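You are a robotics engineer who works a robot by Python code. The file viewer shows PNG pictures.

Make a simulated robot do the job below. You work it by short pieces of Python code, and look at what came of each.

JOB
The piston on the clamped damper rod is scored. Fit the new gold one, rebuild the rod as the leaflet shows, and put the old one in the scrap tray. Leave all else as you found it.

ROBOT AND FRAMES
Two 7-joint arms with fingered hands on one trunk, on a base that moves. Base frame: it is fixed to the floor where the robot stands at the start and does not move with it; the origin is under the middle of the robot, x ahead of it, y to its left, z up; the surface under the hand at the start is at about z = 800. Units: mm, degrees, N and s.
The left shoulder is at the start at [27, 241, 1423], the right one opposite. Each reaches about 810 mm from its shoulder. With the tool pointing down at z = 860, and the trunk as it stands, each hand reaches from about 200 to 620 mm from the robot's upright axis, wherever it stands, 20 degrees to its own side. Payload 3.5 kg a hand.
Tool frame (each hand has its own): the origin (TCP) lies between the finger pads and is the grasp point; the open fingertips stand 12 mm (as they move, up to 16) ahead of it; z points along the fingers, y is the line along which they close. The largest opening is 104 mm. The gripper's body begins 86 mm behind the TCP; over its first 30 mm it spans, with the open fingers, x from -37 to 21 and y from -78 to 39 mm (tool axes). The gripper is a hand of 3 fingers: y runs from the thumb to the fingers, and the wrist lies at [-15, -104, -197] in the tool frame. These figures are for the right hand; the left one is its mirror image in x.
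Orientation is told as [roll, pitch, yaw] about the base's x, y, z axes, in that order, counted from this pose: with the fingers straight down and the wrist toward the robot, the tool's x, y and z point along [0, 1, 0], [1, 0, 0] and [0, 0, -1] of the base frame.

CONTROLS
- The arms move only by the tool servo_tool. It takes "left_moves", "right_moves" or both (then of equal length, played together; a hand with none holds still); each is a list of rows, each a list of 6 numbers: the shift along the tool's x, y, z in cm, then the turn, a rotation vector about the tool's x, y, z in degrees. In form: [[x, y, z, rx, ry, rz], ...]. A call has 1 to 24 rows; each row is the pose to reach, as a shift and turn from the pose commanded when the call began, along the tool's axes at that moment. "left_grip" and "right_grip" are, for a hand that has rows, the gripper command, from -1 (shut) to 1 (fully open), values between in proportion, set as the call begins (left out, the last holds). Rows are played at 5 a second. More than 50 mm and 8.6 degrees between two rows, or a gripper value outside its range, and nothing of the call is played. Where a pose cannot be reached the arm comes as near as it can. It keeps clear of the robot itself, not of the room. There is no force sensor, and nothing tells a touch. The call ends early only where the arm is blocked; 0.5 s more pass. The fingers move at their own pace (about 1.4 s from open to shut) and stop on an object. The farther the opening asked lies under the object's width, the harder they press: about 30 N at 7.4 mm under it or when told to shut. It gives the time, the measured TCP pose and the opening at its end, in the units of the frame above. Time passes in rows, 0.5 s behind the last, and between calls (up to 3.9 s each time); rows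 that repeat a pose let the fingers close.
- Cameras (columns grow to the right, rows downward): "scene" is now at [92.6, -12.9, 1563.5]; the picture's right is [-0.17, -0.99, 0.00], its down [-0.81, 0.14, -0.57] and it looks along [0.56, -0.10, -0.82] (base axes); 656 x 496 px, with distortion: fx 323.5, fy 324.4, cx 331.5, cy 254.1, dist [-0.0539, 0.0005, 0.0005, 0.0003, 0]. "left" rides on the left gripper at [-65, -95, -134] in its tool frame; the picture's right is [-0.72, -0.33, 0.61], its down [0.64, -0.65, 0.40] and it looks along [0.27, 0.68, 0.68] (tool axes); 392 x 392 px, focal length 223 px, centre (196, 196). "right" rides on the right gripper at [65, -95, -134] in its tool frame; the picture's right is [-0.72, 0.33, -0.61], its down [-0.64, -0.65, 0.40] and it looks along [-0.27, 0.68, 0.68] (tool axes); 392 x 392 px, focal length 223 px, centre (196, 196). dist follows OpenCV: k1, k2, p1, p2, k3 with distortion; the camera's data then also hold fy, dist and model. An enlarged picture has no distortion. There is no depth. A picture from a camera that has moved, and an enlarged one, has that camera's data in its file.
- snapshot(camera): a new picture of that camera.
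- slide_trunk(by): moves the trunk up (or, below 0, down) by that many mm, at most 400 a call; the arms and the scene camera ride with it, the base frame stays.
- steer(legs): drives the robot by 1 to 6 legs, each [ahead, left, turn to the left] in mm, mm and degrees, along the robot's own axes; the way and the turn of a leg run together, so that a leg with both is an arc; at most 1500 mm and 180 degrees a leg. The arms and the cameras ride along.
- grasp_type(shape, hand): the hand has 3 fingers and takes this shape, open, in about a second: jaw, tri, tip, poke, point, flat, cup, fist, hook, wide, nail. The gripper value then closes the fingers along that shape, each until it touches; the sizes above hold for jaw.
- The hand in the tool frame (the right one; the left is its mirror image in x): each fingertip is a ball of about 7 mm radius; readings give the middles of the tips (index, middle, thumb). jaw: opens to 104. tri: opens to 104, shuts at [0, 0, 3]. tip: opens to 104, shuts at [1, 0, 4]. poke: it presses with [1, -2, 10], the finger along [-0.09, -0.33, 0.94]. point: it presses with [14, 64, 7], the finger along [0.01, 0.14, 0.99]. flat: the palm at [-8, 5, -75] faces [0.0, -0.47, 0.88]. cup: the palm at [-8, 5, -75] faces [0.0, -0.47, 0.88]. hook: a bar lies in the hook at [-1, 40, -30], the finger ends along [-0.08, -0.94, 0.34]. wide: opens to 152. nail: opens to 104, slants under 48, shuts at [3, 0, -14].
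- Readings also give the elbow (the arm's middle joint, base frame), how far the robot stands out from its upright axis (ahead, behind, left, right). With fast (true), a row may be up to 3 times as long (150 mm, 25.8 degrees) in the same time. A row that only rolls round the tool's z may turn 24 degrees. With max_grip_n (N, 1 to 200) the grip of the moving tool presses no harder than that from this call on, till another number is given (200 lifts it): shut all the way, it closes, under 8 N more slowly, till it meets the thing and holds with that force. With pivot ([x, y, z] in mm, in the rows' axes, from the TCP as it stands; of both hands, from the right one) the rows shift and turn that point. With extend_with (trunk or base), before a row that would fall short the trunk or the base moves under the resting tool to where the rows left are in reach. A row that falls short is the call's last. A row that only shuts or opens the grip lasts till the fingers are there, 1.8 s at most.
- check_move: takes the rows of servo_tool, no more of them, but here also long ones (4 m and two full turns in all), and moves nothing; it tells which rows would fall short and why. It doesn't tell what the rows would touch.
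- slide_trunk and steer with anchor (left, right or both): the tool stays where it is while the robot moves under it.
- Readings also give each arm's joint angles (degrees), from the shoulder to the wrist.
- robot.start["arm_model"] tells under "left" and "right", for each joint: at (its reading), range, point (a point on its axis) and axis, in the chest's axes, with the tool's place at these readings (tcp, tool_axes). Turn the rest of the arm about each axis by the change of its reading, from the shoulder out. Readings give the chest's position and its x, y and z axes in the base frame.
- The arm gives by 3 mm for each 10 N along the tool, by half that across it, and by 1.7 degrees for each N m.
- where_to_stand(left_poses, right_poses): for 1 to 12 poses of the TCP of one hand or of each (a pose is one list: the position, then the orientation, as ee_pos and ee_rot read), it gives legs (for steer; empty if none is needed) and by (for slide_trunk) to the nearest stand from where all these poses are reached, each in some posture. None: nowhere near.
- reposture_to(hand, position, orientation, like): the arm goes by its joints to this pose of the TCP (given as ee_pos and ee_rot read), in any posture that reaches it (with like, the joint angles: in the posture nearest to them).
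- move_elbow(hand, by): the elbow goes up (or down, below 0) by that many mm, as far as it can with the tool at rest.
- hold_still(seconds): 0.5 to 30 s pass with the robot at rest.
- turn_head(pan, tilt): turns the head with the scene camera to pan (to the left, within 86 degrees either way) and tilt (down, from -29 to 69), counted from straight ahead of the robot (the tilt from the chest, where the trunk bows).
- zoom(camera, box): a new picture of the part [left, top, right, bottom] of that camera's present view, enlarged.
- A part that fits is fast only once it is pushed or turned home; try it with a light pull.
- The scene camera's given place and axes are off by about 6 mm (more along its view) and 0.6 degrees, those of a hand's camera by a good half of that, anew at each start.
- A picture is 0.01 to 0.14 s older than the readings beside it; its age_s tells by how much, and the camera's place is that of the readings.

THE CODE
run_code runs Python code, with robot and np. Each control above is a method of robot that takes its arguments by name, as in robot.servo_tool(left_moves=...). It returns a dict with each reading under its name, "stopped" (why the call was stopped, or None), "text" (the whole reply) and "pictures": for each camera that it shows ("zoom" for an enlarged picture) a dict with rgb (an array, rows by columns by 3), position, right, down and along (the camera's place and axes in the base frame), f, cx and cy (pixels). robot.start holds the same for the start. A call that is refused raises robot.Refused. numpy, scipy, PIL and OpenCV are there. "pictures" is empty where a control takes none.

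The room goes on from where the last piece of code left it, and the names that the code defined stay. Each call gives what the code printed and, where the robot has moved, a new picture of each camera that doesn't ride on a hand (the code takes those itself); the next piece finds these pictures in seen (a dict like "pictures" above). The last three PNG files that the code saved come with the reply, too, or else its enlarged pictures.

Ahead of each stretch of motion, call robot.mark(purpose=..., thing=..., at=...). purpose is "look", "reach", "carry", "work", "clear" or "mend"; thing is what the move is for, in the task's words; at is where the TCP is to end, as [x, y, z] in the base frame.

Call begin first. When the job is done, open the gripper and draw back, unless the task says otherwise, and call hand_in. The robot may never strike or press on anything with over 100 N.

Request:
begin()

```text
The code runs in /workdir/runs/start0.
clock: 0.0
left_ee_pos: [465.8, 127.0, 1211.8]
left_ee_rot: [0.1, 0.1, 0.1]
left_gripper_width: 103.9
left_shape: jaw
left_fingertips: [[-6.8, 57.3, 3.2], [10.9, 58.7, 3.9], [-0.1, -59.2, 2.2]]
left_joint angles: [36.3, 4.0, -23.0, 117.7, 3.3, -114.5, 24.5]
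left_elbow: [219.8, 251.2, 1192.3]
right_ee_pos: [488.2, -243.5, 1184.3]
right_ee_rot: [0.0, 0.0, 0.0]
right_gripper_width: 103.5
right_shape: jaw
right_fingertips: [[6.6, 57.9, 3.2], [-10.8, 58.6, 4.3], [-0.2, -59.8, 1.7]]
right_joint angles: [31.2, 19.4, -10.6, 115.2, 18.1, -103.7, 17.9]
right_elbow: [194.7, -335.4, 1190.1]
trunk travel left (down, up): [-517.0, 237.0]
robot x, y, heading: [2.6, -3.0, 0.1]
stands out: [564.0, 240.0, 313.0, 400.0]
chest position: [6.5, -0.5, 1423.5]
chest axes: [[0.9998, 0.0, -0.0184], [0.0, 1.0, 0.0], [0.0184, 0.0, 0.9998]]
head pan, tilt: [-9.9, 55.3]
at 0 s; pictures: scene
```

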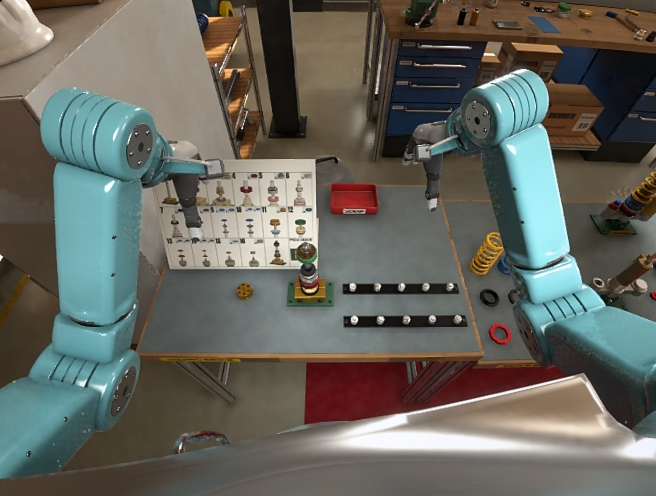

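```python
from PIL import Image
import cv2
def save(p,name,scale=1):
    im=Image.fromarray(p['rgb'])
    if scale!=1: im=im.resize((int(im.width*scale),int(im.height*scale)),Image.LANCZOS)
    im.save(name)
r=robot.zoom(camera='scene',box=[155,150,325,280]); print(r['text']); z1=r['pictures']['zoom']; save(z1,'z1.png')
print({k:v for k,v in z1.items() if k!='rgb'}, z1['rgb'].shape)
r=robot.zoom(camera='scene',box=[260,230,360,320]); z2=r['pictures']['zoom']; save(z2,'z2.png')
r=robot.zoom(camera='scene',box=[220,170,490,370]); z3=r['pictures']['zoom']; save(z3,'z3.png')
print(robot.start.keys()); print(robot.start['arm_model'])
```

```text
3.77 times; it has an f, cx and cy of its own
{'position': array([  92.6,  -12.9, 1563.5]), 'right': array([-0.1719, -0.9851,  0.    ]), 'down': array([-0.8097,  0.1413, -0.5696]), 'along': array([ 0.5611, -0.0979, -0.8219]), 'f': 1218.1, 'cx': 680.4, 'cy': 401.5, 'age_s': 0.029} (502, 656, 3)
dict_keys(['stopped', 'text', 'clock', 'left_ee_pos', 'left_ee_rot', 'left_gripper_width', 'left_shape', 'left_fingertips', 'left_joint angles', 'left_elbow', 'right_ee_pos', 'right_ee_rot', 'right_gripper_width', 'right_shape', 'right_fingertips', 'right_joint angles', 'right_elbow', 'trunk travel left (down, up)', 'robot x, y, heading', 'stands out', 'chest position', 'chest axes', 'head pan, tilt', 'pictures', 'arm_model'])
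{'left': {'at': [36.33, 4.03, -23.01, 117.69, 3.33, -114.49, 24.54], 'range': [[-66.0, 170.0], [-23.0, 147.0], [-147.0, 147.0], [2.0, 144.0], [-164.0, 164.0], [-115.0, 115.0], [-172.0, 172.0]], 'point': [[20.0, 173.5, 0.0], [20.0, 240.5, 0.0], [73.5, 246.9, -72.7], [220.0, 250.5, -227.3], [280.5, 213.4, -166.3], [355.5, 141.9, -7.9], [389.4, 141.9, -51.2]], 'axis': [[0.0, -1.0, 0.0], [0.8056, 0.0, 0.5924], [-0.591, -0.0703, 0.8036], [-0.2766, -0.9181, -0.2837], [-0.3963, 0.378, -0.8367], [-0.327, -0.9097, -0.256], [-0.6164, -0.0001, 0.7875]], 'slides': [False, False, False, False, False, False, False], 'tcp': [463.5, 126.8, -203.2], 'tool_axes': [[0.0, 1.0, 0.0001], [0.9998, 0.0, 0.0184], [0.0184, 0.0001, -0.9998]]}, 'right': {'at': [31.2, 19.4, -10.61, 115.17, 18.13, -103.71, 17.89], 'range': [[-66.0, 170.0], [-23.0, 147.0], [-147.0, 147.0], [2.0, 144.0], [-164.0, 164.0], [-115.0, 115.0], [-172.0, 172.0]], 'point': [[20.0, -173.5, 0.0], [20.0, -240.5, 0.0], [64.2, -270.6, -73.0], [192.4, -335.7, -230.2], [267.6, -315.7, -178.2], [377.8, -259.2, -34.9], [411.7, -259.2, -78.2]], 'axis': [[0.0, -1.0, 0.0], [-0.8553, 0.0, -0.5181], [0.4886, -0.3322, -0.8068], [-0.0117, -0.9271, 0.3747], [0.5818, 0.2984, 0.7566], [0.2419, -0.9517, 0.1894], [0.6165, 0.0, -0.7874]], 'slides': [False, False, False, False, False, False, False], 'tcp': [485.8, -244.1, -230.2], 'tool_axes': [[0.0, 1.0, 0.0], [0.9998, 0.0, 0.0185], [0.0185, 0.0, -0.9998]]}}
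at 0 s; pictures: z1.png, z2.png, z3.png
```

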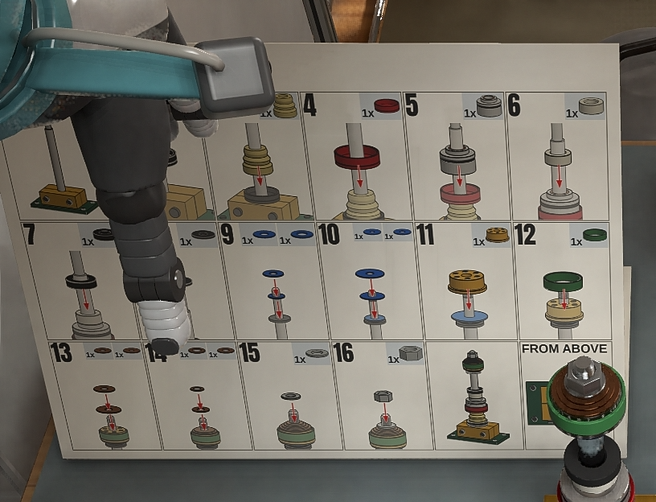

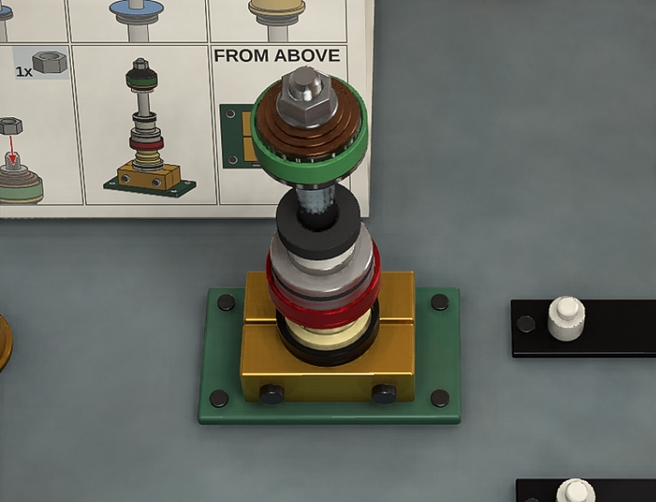

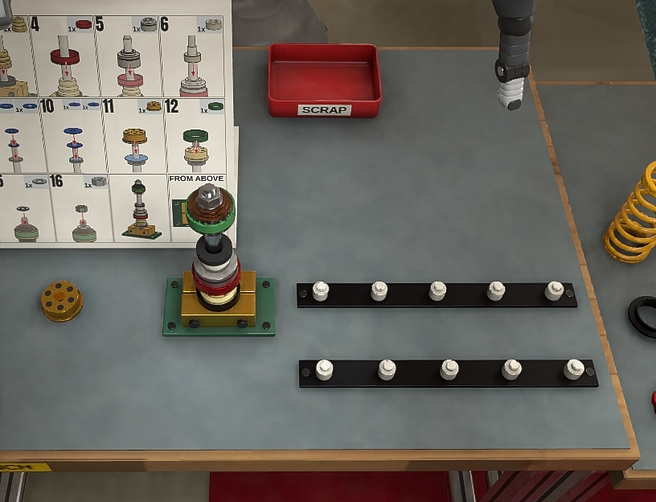

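```python
def zm(box,name,cam='scene',scale=1.5):
    r=robot.zoom(camera=cam,box=box); z=r['pictures']['zoom']; save(z,name,scale); return z
za=zm([210,203,270,243],'z1.png'); zb=zm([260,203,320,243],'z2.png'); zc=zm([165,232,235,272],'z3.png')
print(za['rgb'].shape)
```

```text
(502, 656, 3)
at 0 s; pictures: z1.png, z2.png, z3.png
```

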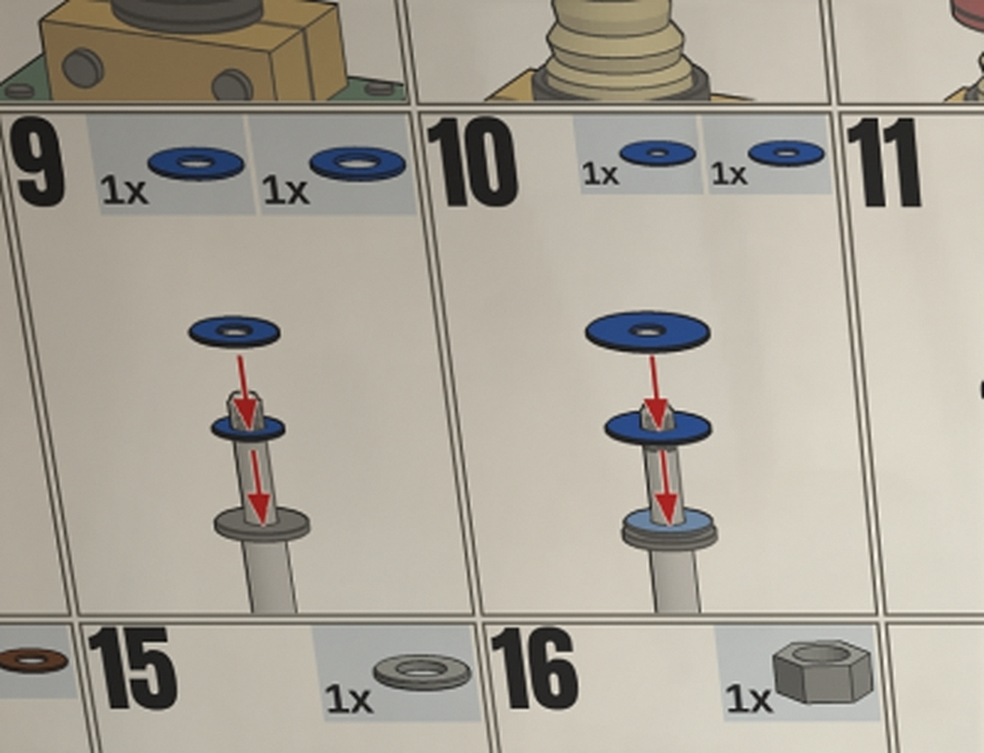

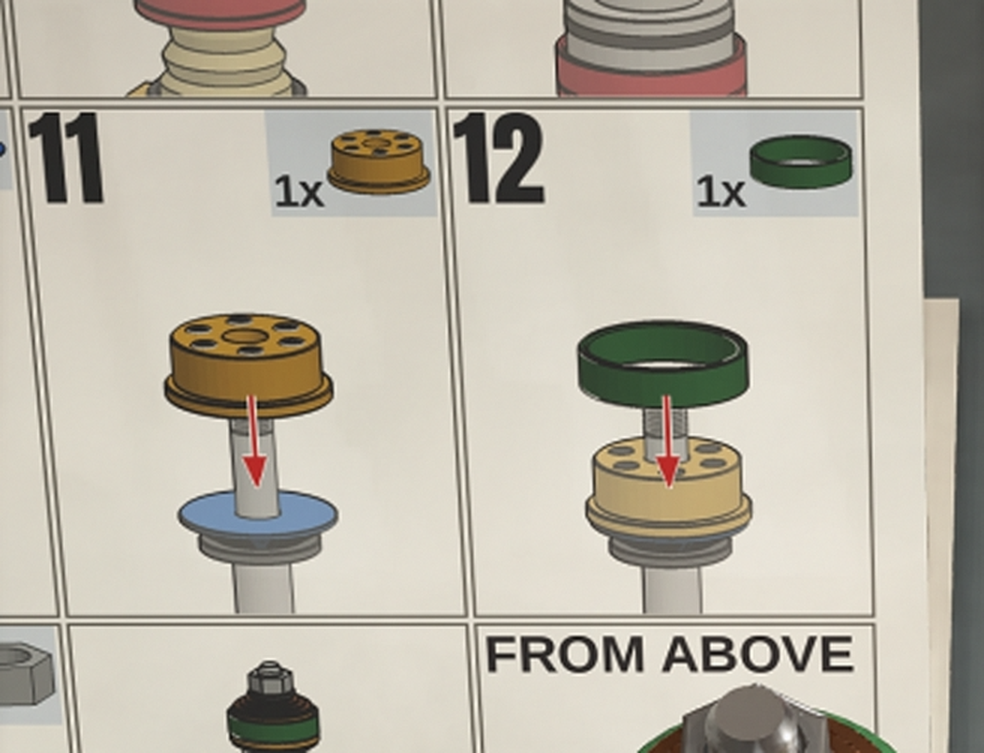

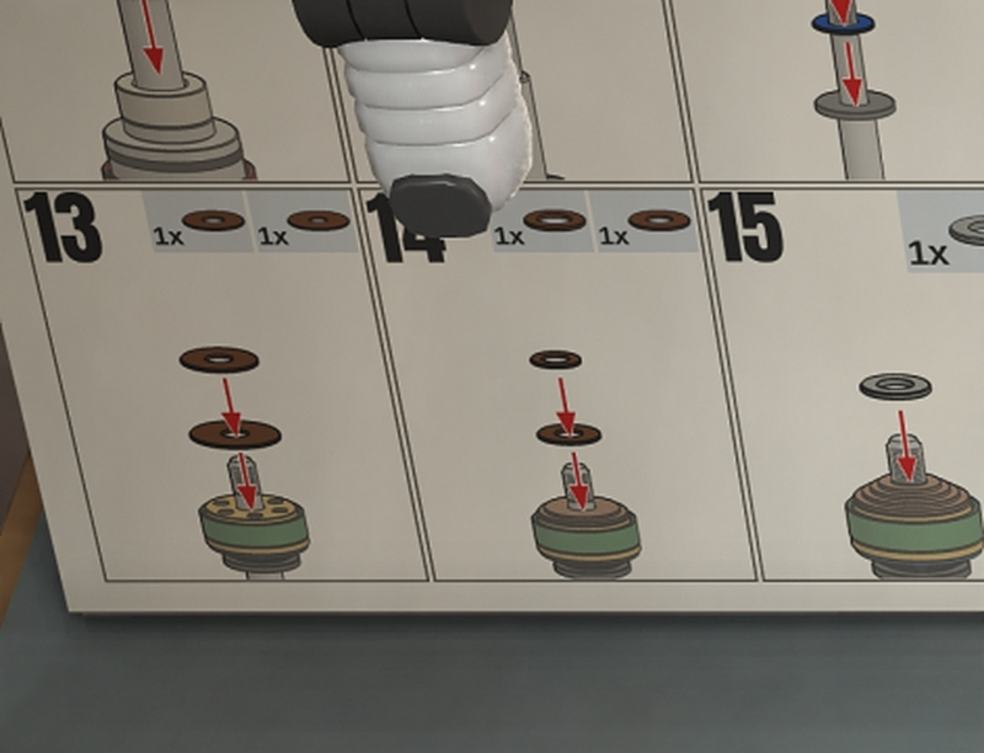

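```python
za=zm([225,232,295,272],'z1.png'); zb=zm([284,236,330,276],'z2.png'); zc=zm([225,275,265,308],'z3.png')
```

```text
at 0 s; pictures: z1.png, z2.png, z3.png
```

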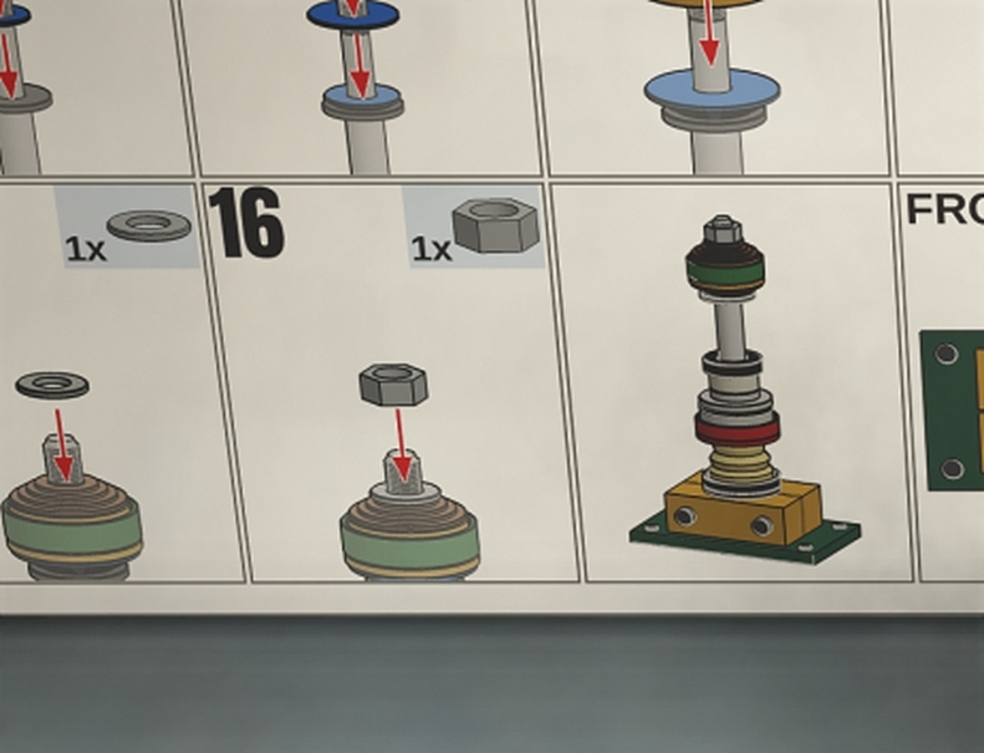

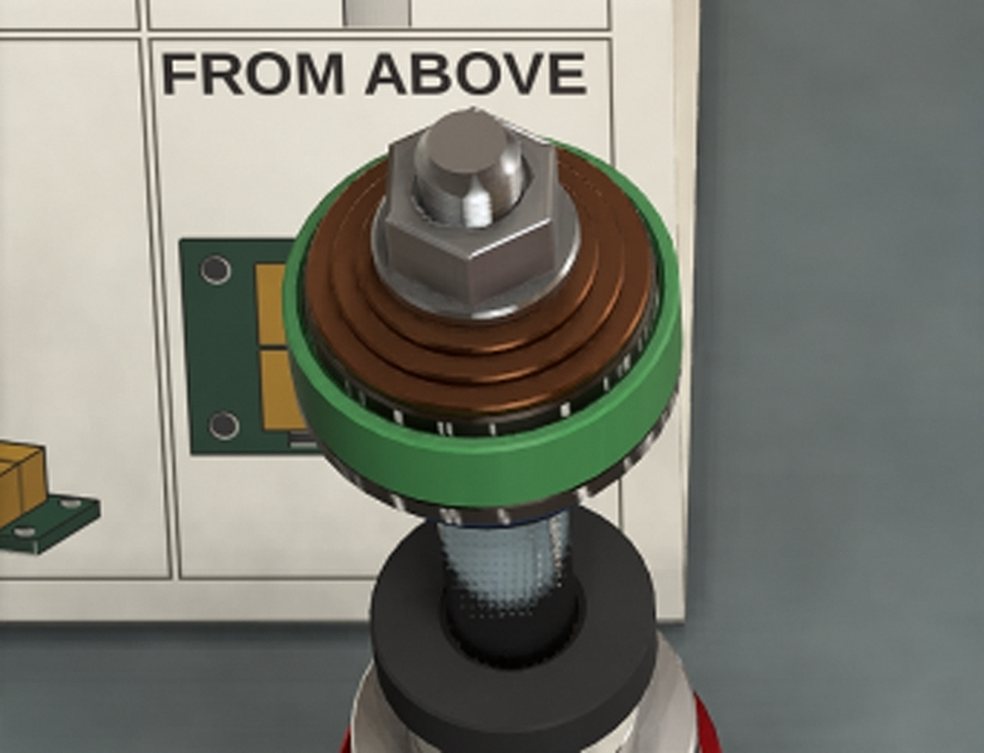

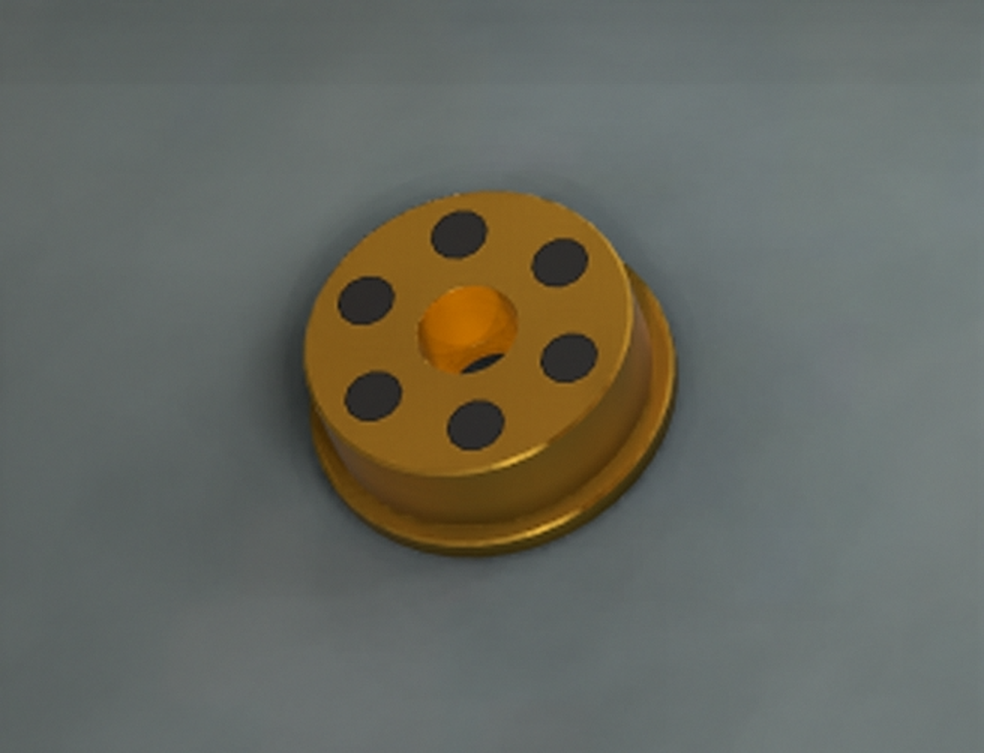

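```python
za=zm([338,272,398,332],'z1.png'); zb=zm([215,165,320,210],'z2.png')
pl=robot.snapshot(camera='left')['pictures']['left']; pr=robot.snapshot(camera='right')['pictures']['right']
Image.fromarray(np.hstack([pl['rgb'],pr['rgb']])).resize((1568,784),Image.LANCZOS).save('z3.png')
for p in (pl,pr,robot.start['pictures']['scene']): print({k:v for k,v in p.items() if k!='rgb'})
```

```text
{'position': array([ 372.1,   62.5, 1345.9]), 'right': array([-0.3251, -0.7198, -0.6134]), 'down': array([-0.6541,  0.6395, -0.4038]), 'along': array([ 0.683 ,  0.2698, -0.6788]), 'f': 223.0, 'cx': 196.0, 'cy': 196.0, 'age_s': 0.044}
{'position': array([ 393.3, -178.7, 1317.4]), 'right': array([ 0.3267, -0.7187,  0.6138]), 'down': array([-0.6518, -0.6416, -0.4043]), 'along': array([ 0.6843, -0.2681, -0.6781]), 'f': 223.0, 'cx': 196.0, 'cy': 196.0, 'age_s': 0.02}
{'position': array([  92.6,  -12.9, 1563.5]), 'right': array([-0.1719, -0.9851,  0.    ]), 'down': array([-0.8097,  0.1413, -0.5696]), 'along': array([ 0.5611, -0.0979, -0.8219]), 'f': 323.5, 'cx': 331.5, 'cy': 254.1, 'fy': 324.4, 'dist': array([-0.0539,  0.0005,  0.0005,  0.0003,  0.    ]), 'model': 'radial', 'age_s': 0.029}
at 0 s; pictures: z1.png, z2.png, z3.png
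```

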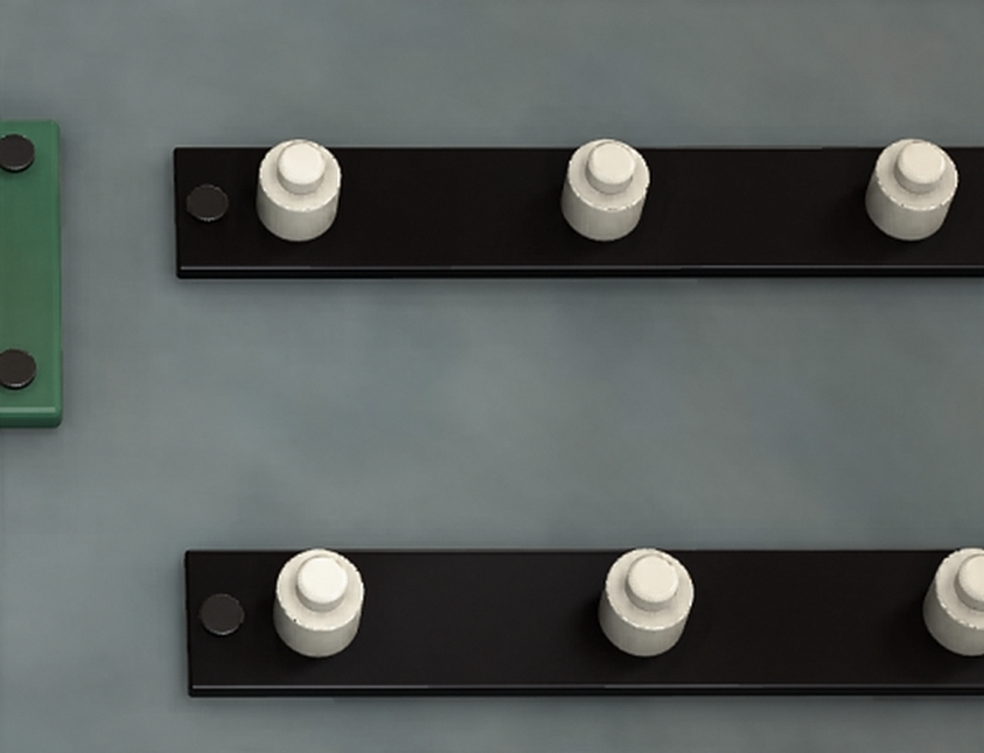

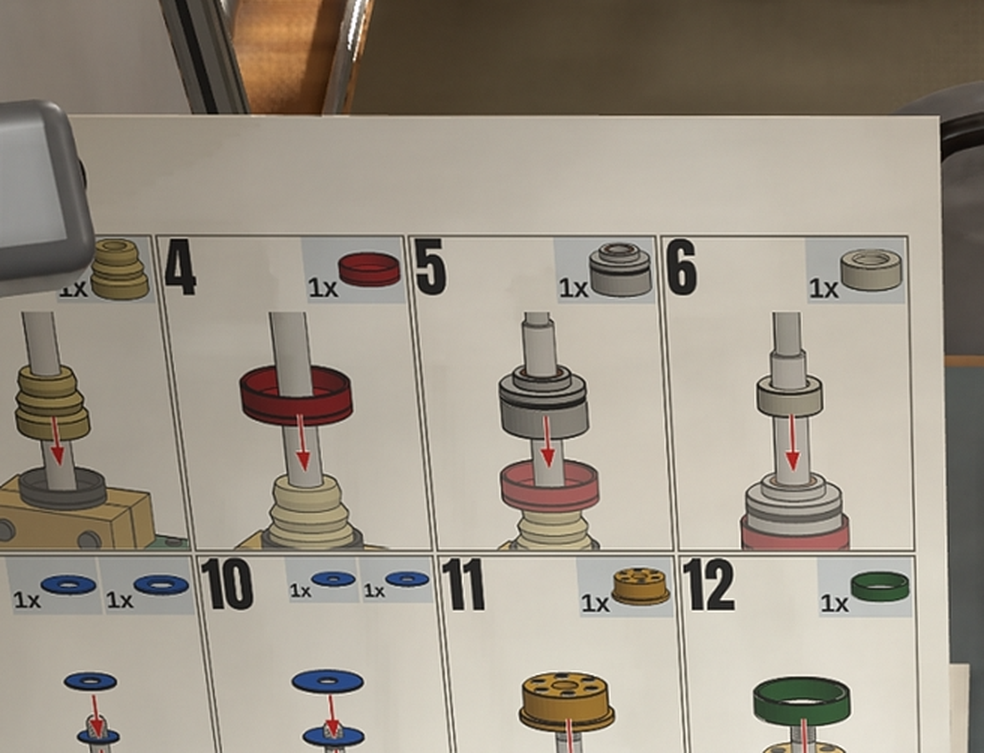

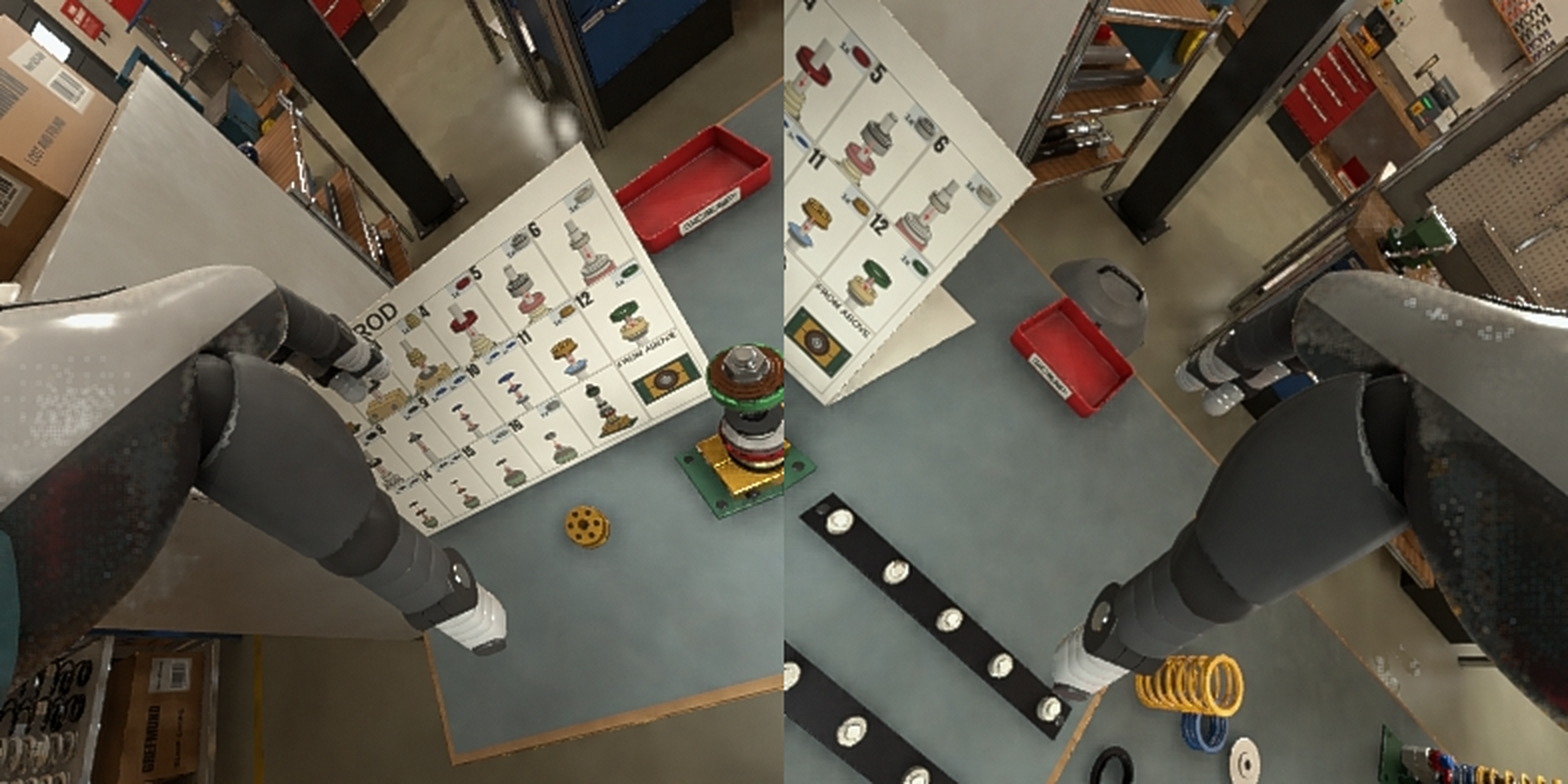

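```python
def ray(p,u,v):
    if 'dist' in p:
        K=np.array([[p['f'],0,p['cx']],[0,p['fy'],p['cy']],[0,0,1]])
        x,y=cv2.undistortPoints(np.array([[[u,v]]],float),K,p['dist'])[0,0]
    else:
        x,y=(u-p['cx'])/p['f'],(v-p['cy'])/p['f']
    d=p['along']+x*p['right']+y*p['down']
    return np.array(p['position'],float), d/np.linalg.norm(d)
def onz(p,u,v,z):
    o,d=ray(p,u,v); return o+d*(z-o[2])/d[2]
def proj(p,X):
    X=np.asarray(X,float); q=X-p['position']
    x=q@p['right']/(q@p['along']); y=q@p['down']/(q@p['along'])
    return np.stack([p['cx']+p['f']*x,p['cy']+p['f']*y],-1)
def tri(*rs):
    A=np.zeros((3,3));b=np.zeros(3)
    for o,d in rs:
        M=np.eye(3)-np.outer(d,d);A+=M;b+=M@o
    X=np.linalg.solve(A,b)
    return X,[float(np.linalg.norm(np.cross(X-o,d))) for o,d in rs]
np.set_printoptions(precision=2,suppress=True)
L1=zm([332,160,392,225],'z1.png','left',2); L2=zm([265,235,330,300],'z2.png','left',2); S1=zm([276,236,340,312],'z3.png','scene',2)
print(L1['rgb'].shape,L2['rgb'].shape,S1['rgb'].shape)
```

```text
(392, 392, 3) (392, 392, 3) (502, 656, 3)
at 0 s; pictures: z1.png, z2.png, z3.png
```

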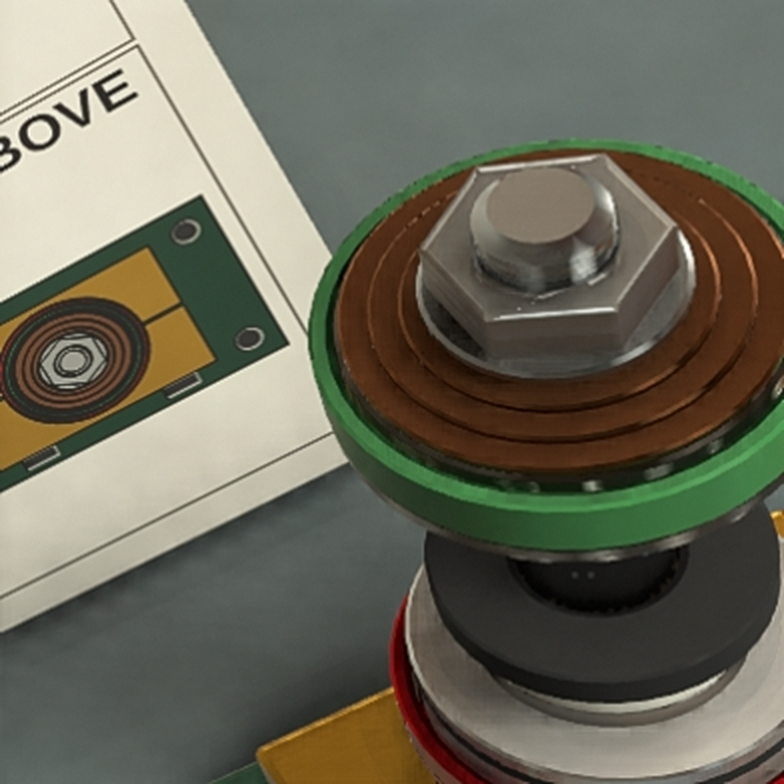

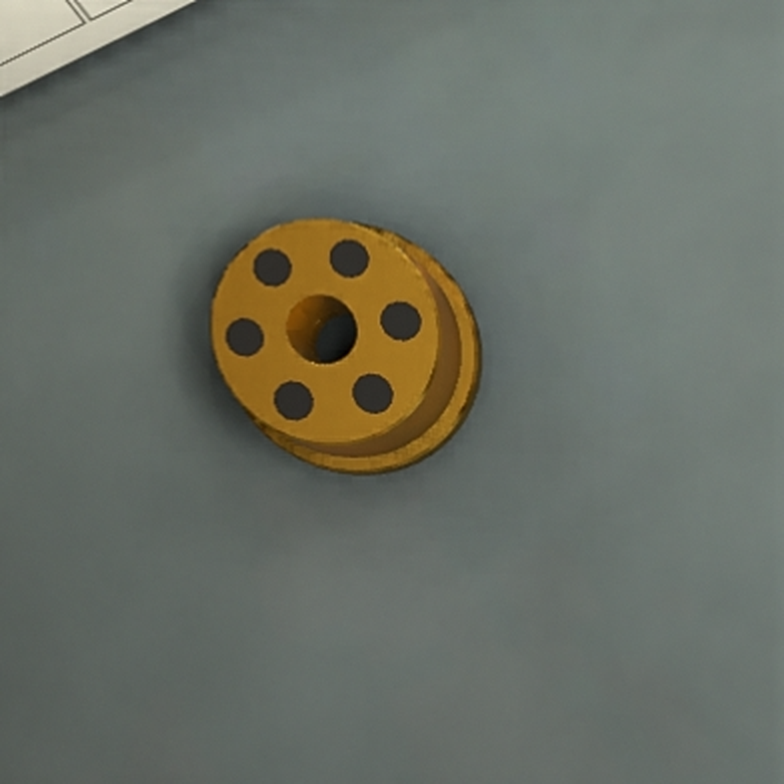

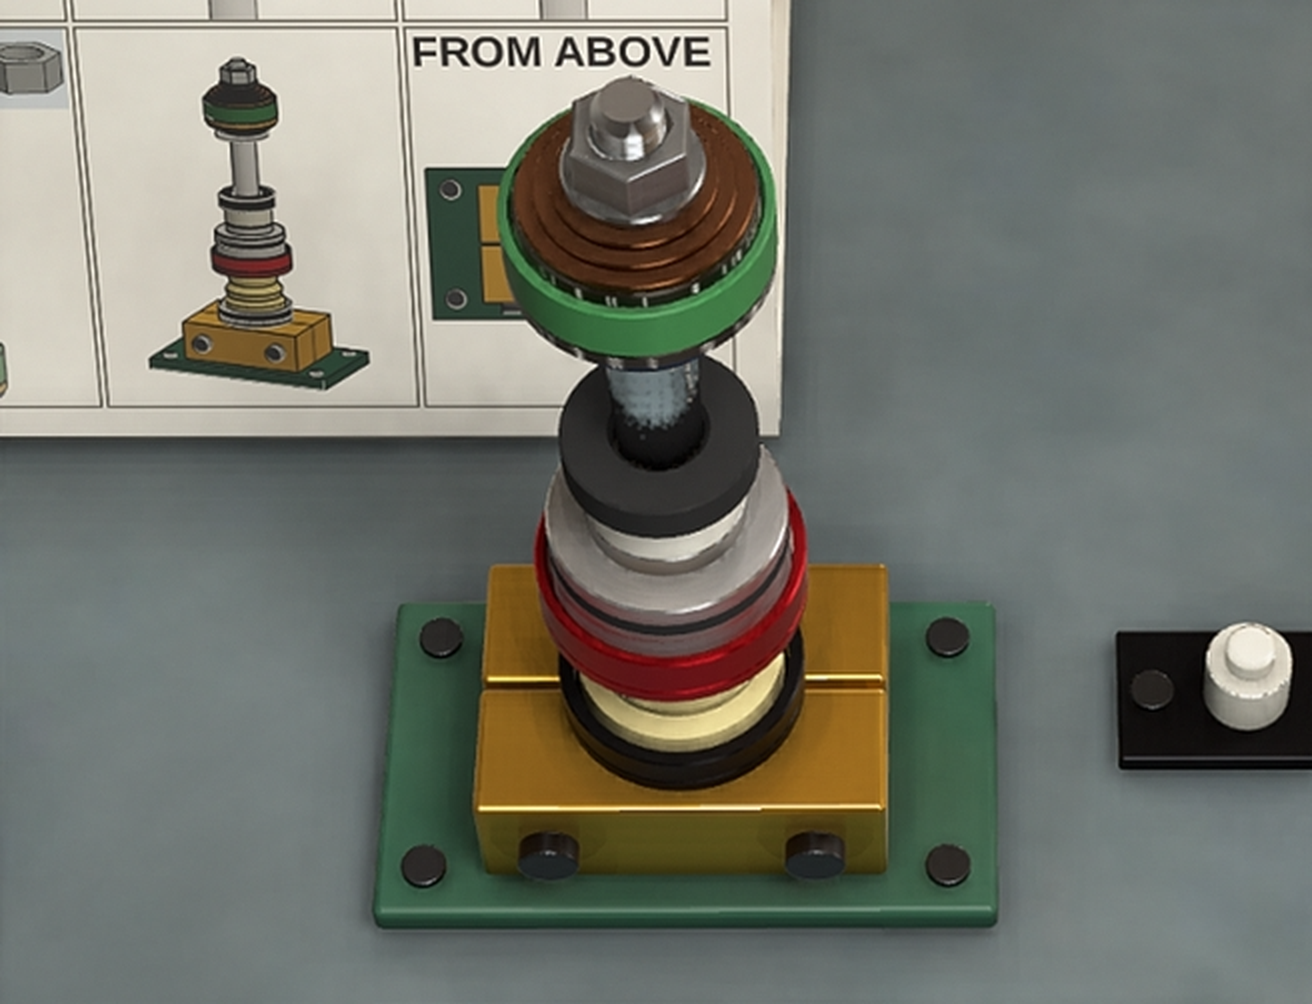

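```python
def px(u,v,s=2): return ((u+.5)/s-.5,(v+.5)/s-.5)
print('rod top',tri(ray(L1,*px(540,205)),ray(S1,*px(627,100))))
print('gold top',tri(ray(L2,*px(322,329)),ray(zc,*px(467,330,1.5))))
R1=zm([0,235,150,392],'z1.png','right',3); S2=zm([338,270,474,334],'z2.png','scene',2); L3=zm([325,200,392,267],'z3.png','left',2)
```

```text
rod top (array([ 506.49,  -33.85, 1019.06]), [7.019693124397063, 7.019693124397159])
gold top (array([560.69, 149.47, 768.89]), [5.052768658196722, 5.052768658196785])
at 0 s; pictures: z1.png, z2.png, z3.png
```

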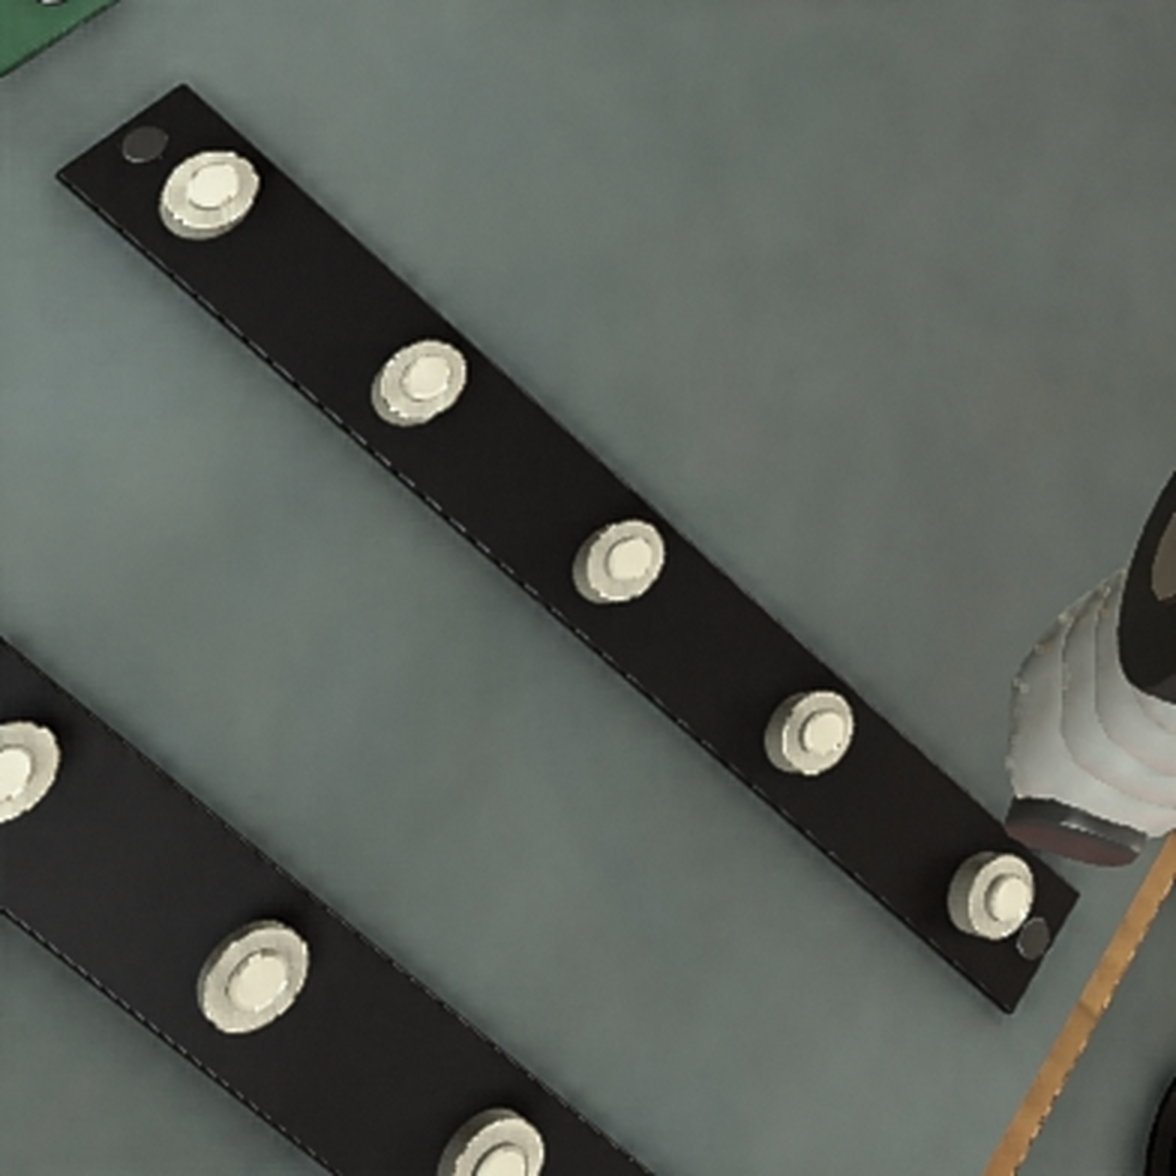

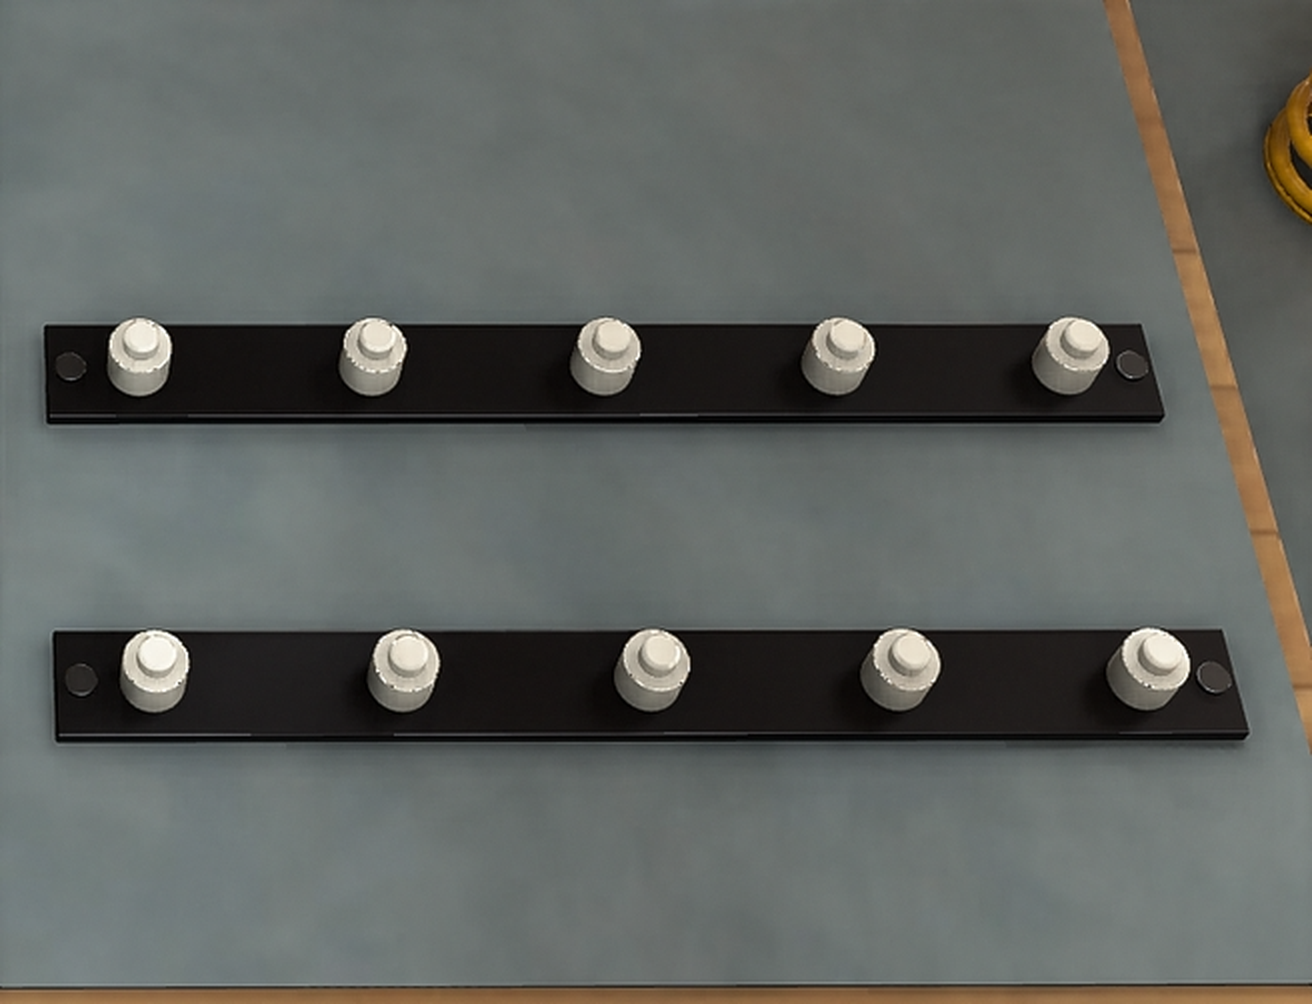

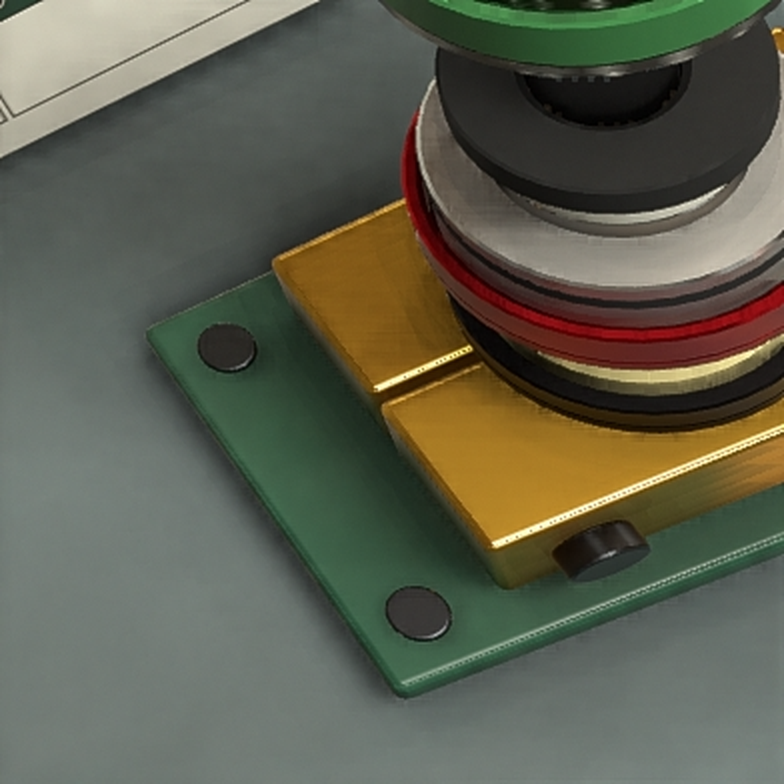

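```python
L4=zm([270,60,392,190],'z1.png','left',3); R2=zm([0,70,190,215],'z2.png','right',3); S3=zm([265,150,385,240],'z3.png','scene',2)
print(R2['rgb'].shape)
```

```text
(392, 392, 3)
at 0 s; pictures: z1.png, z2.png, z3.png
```

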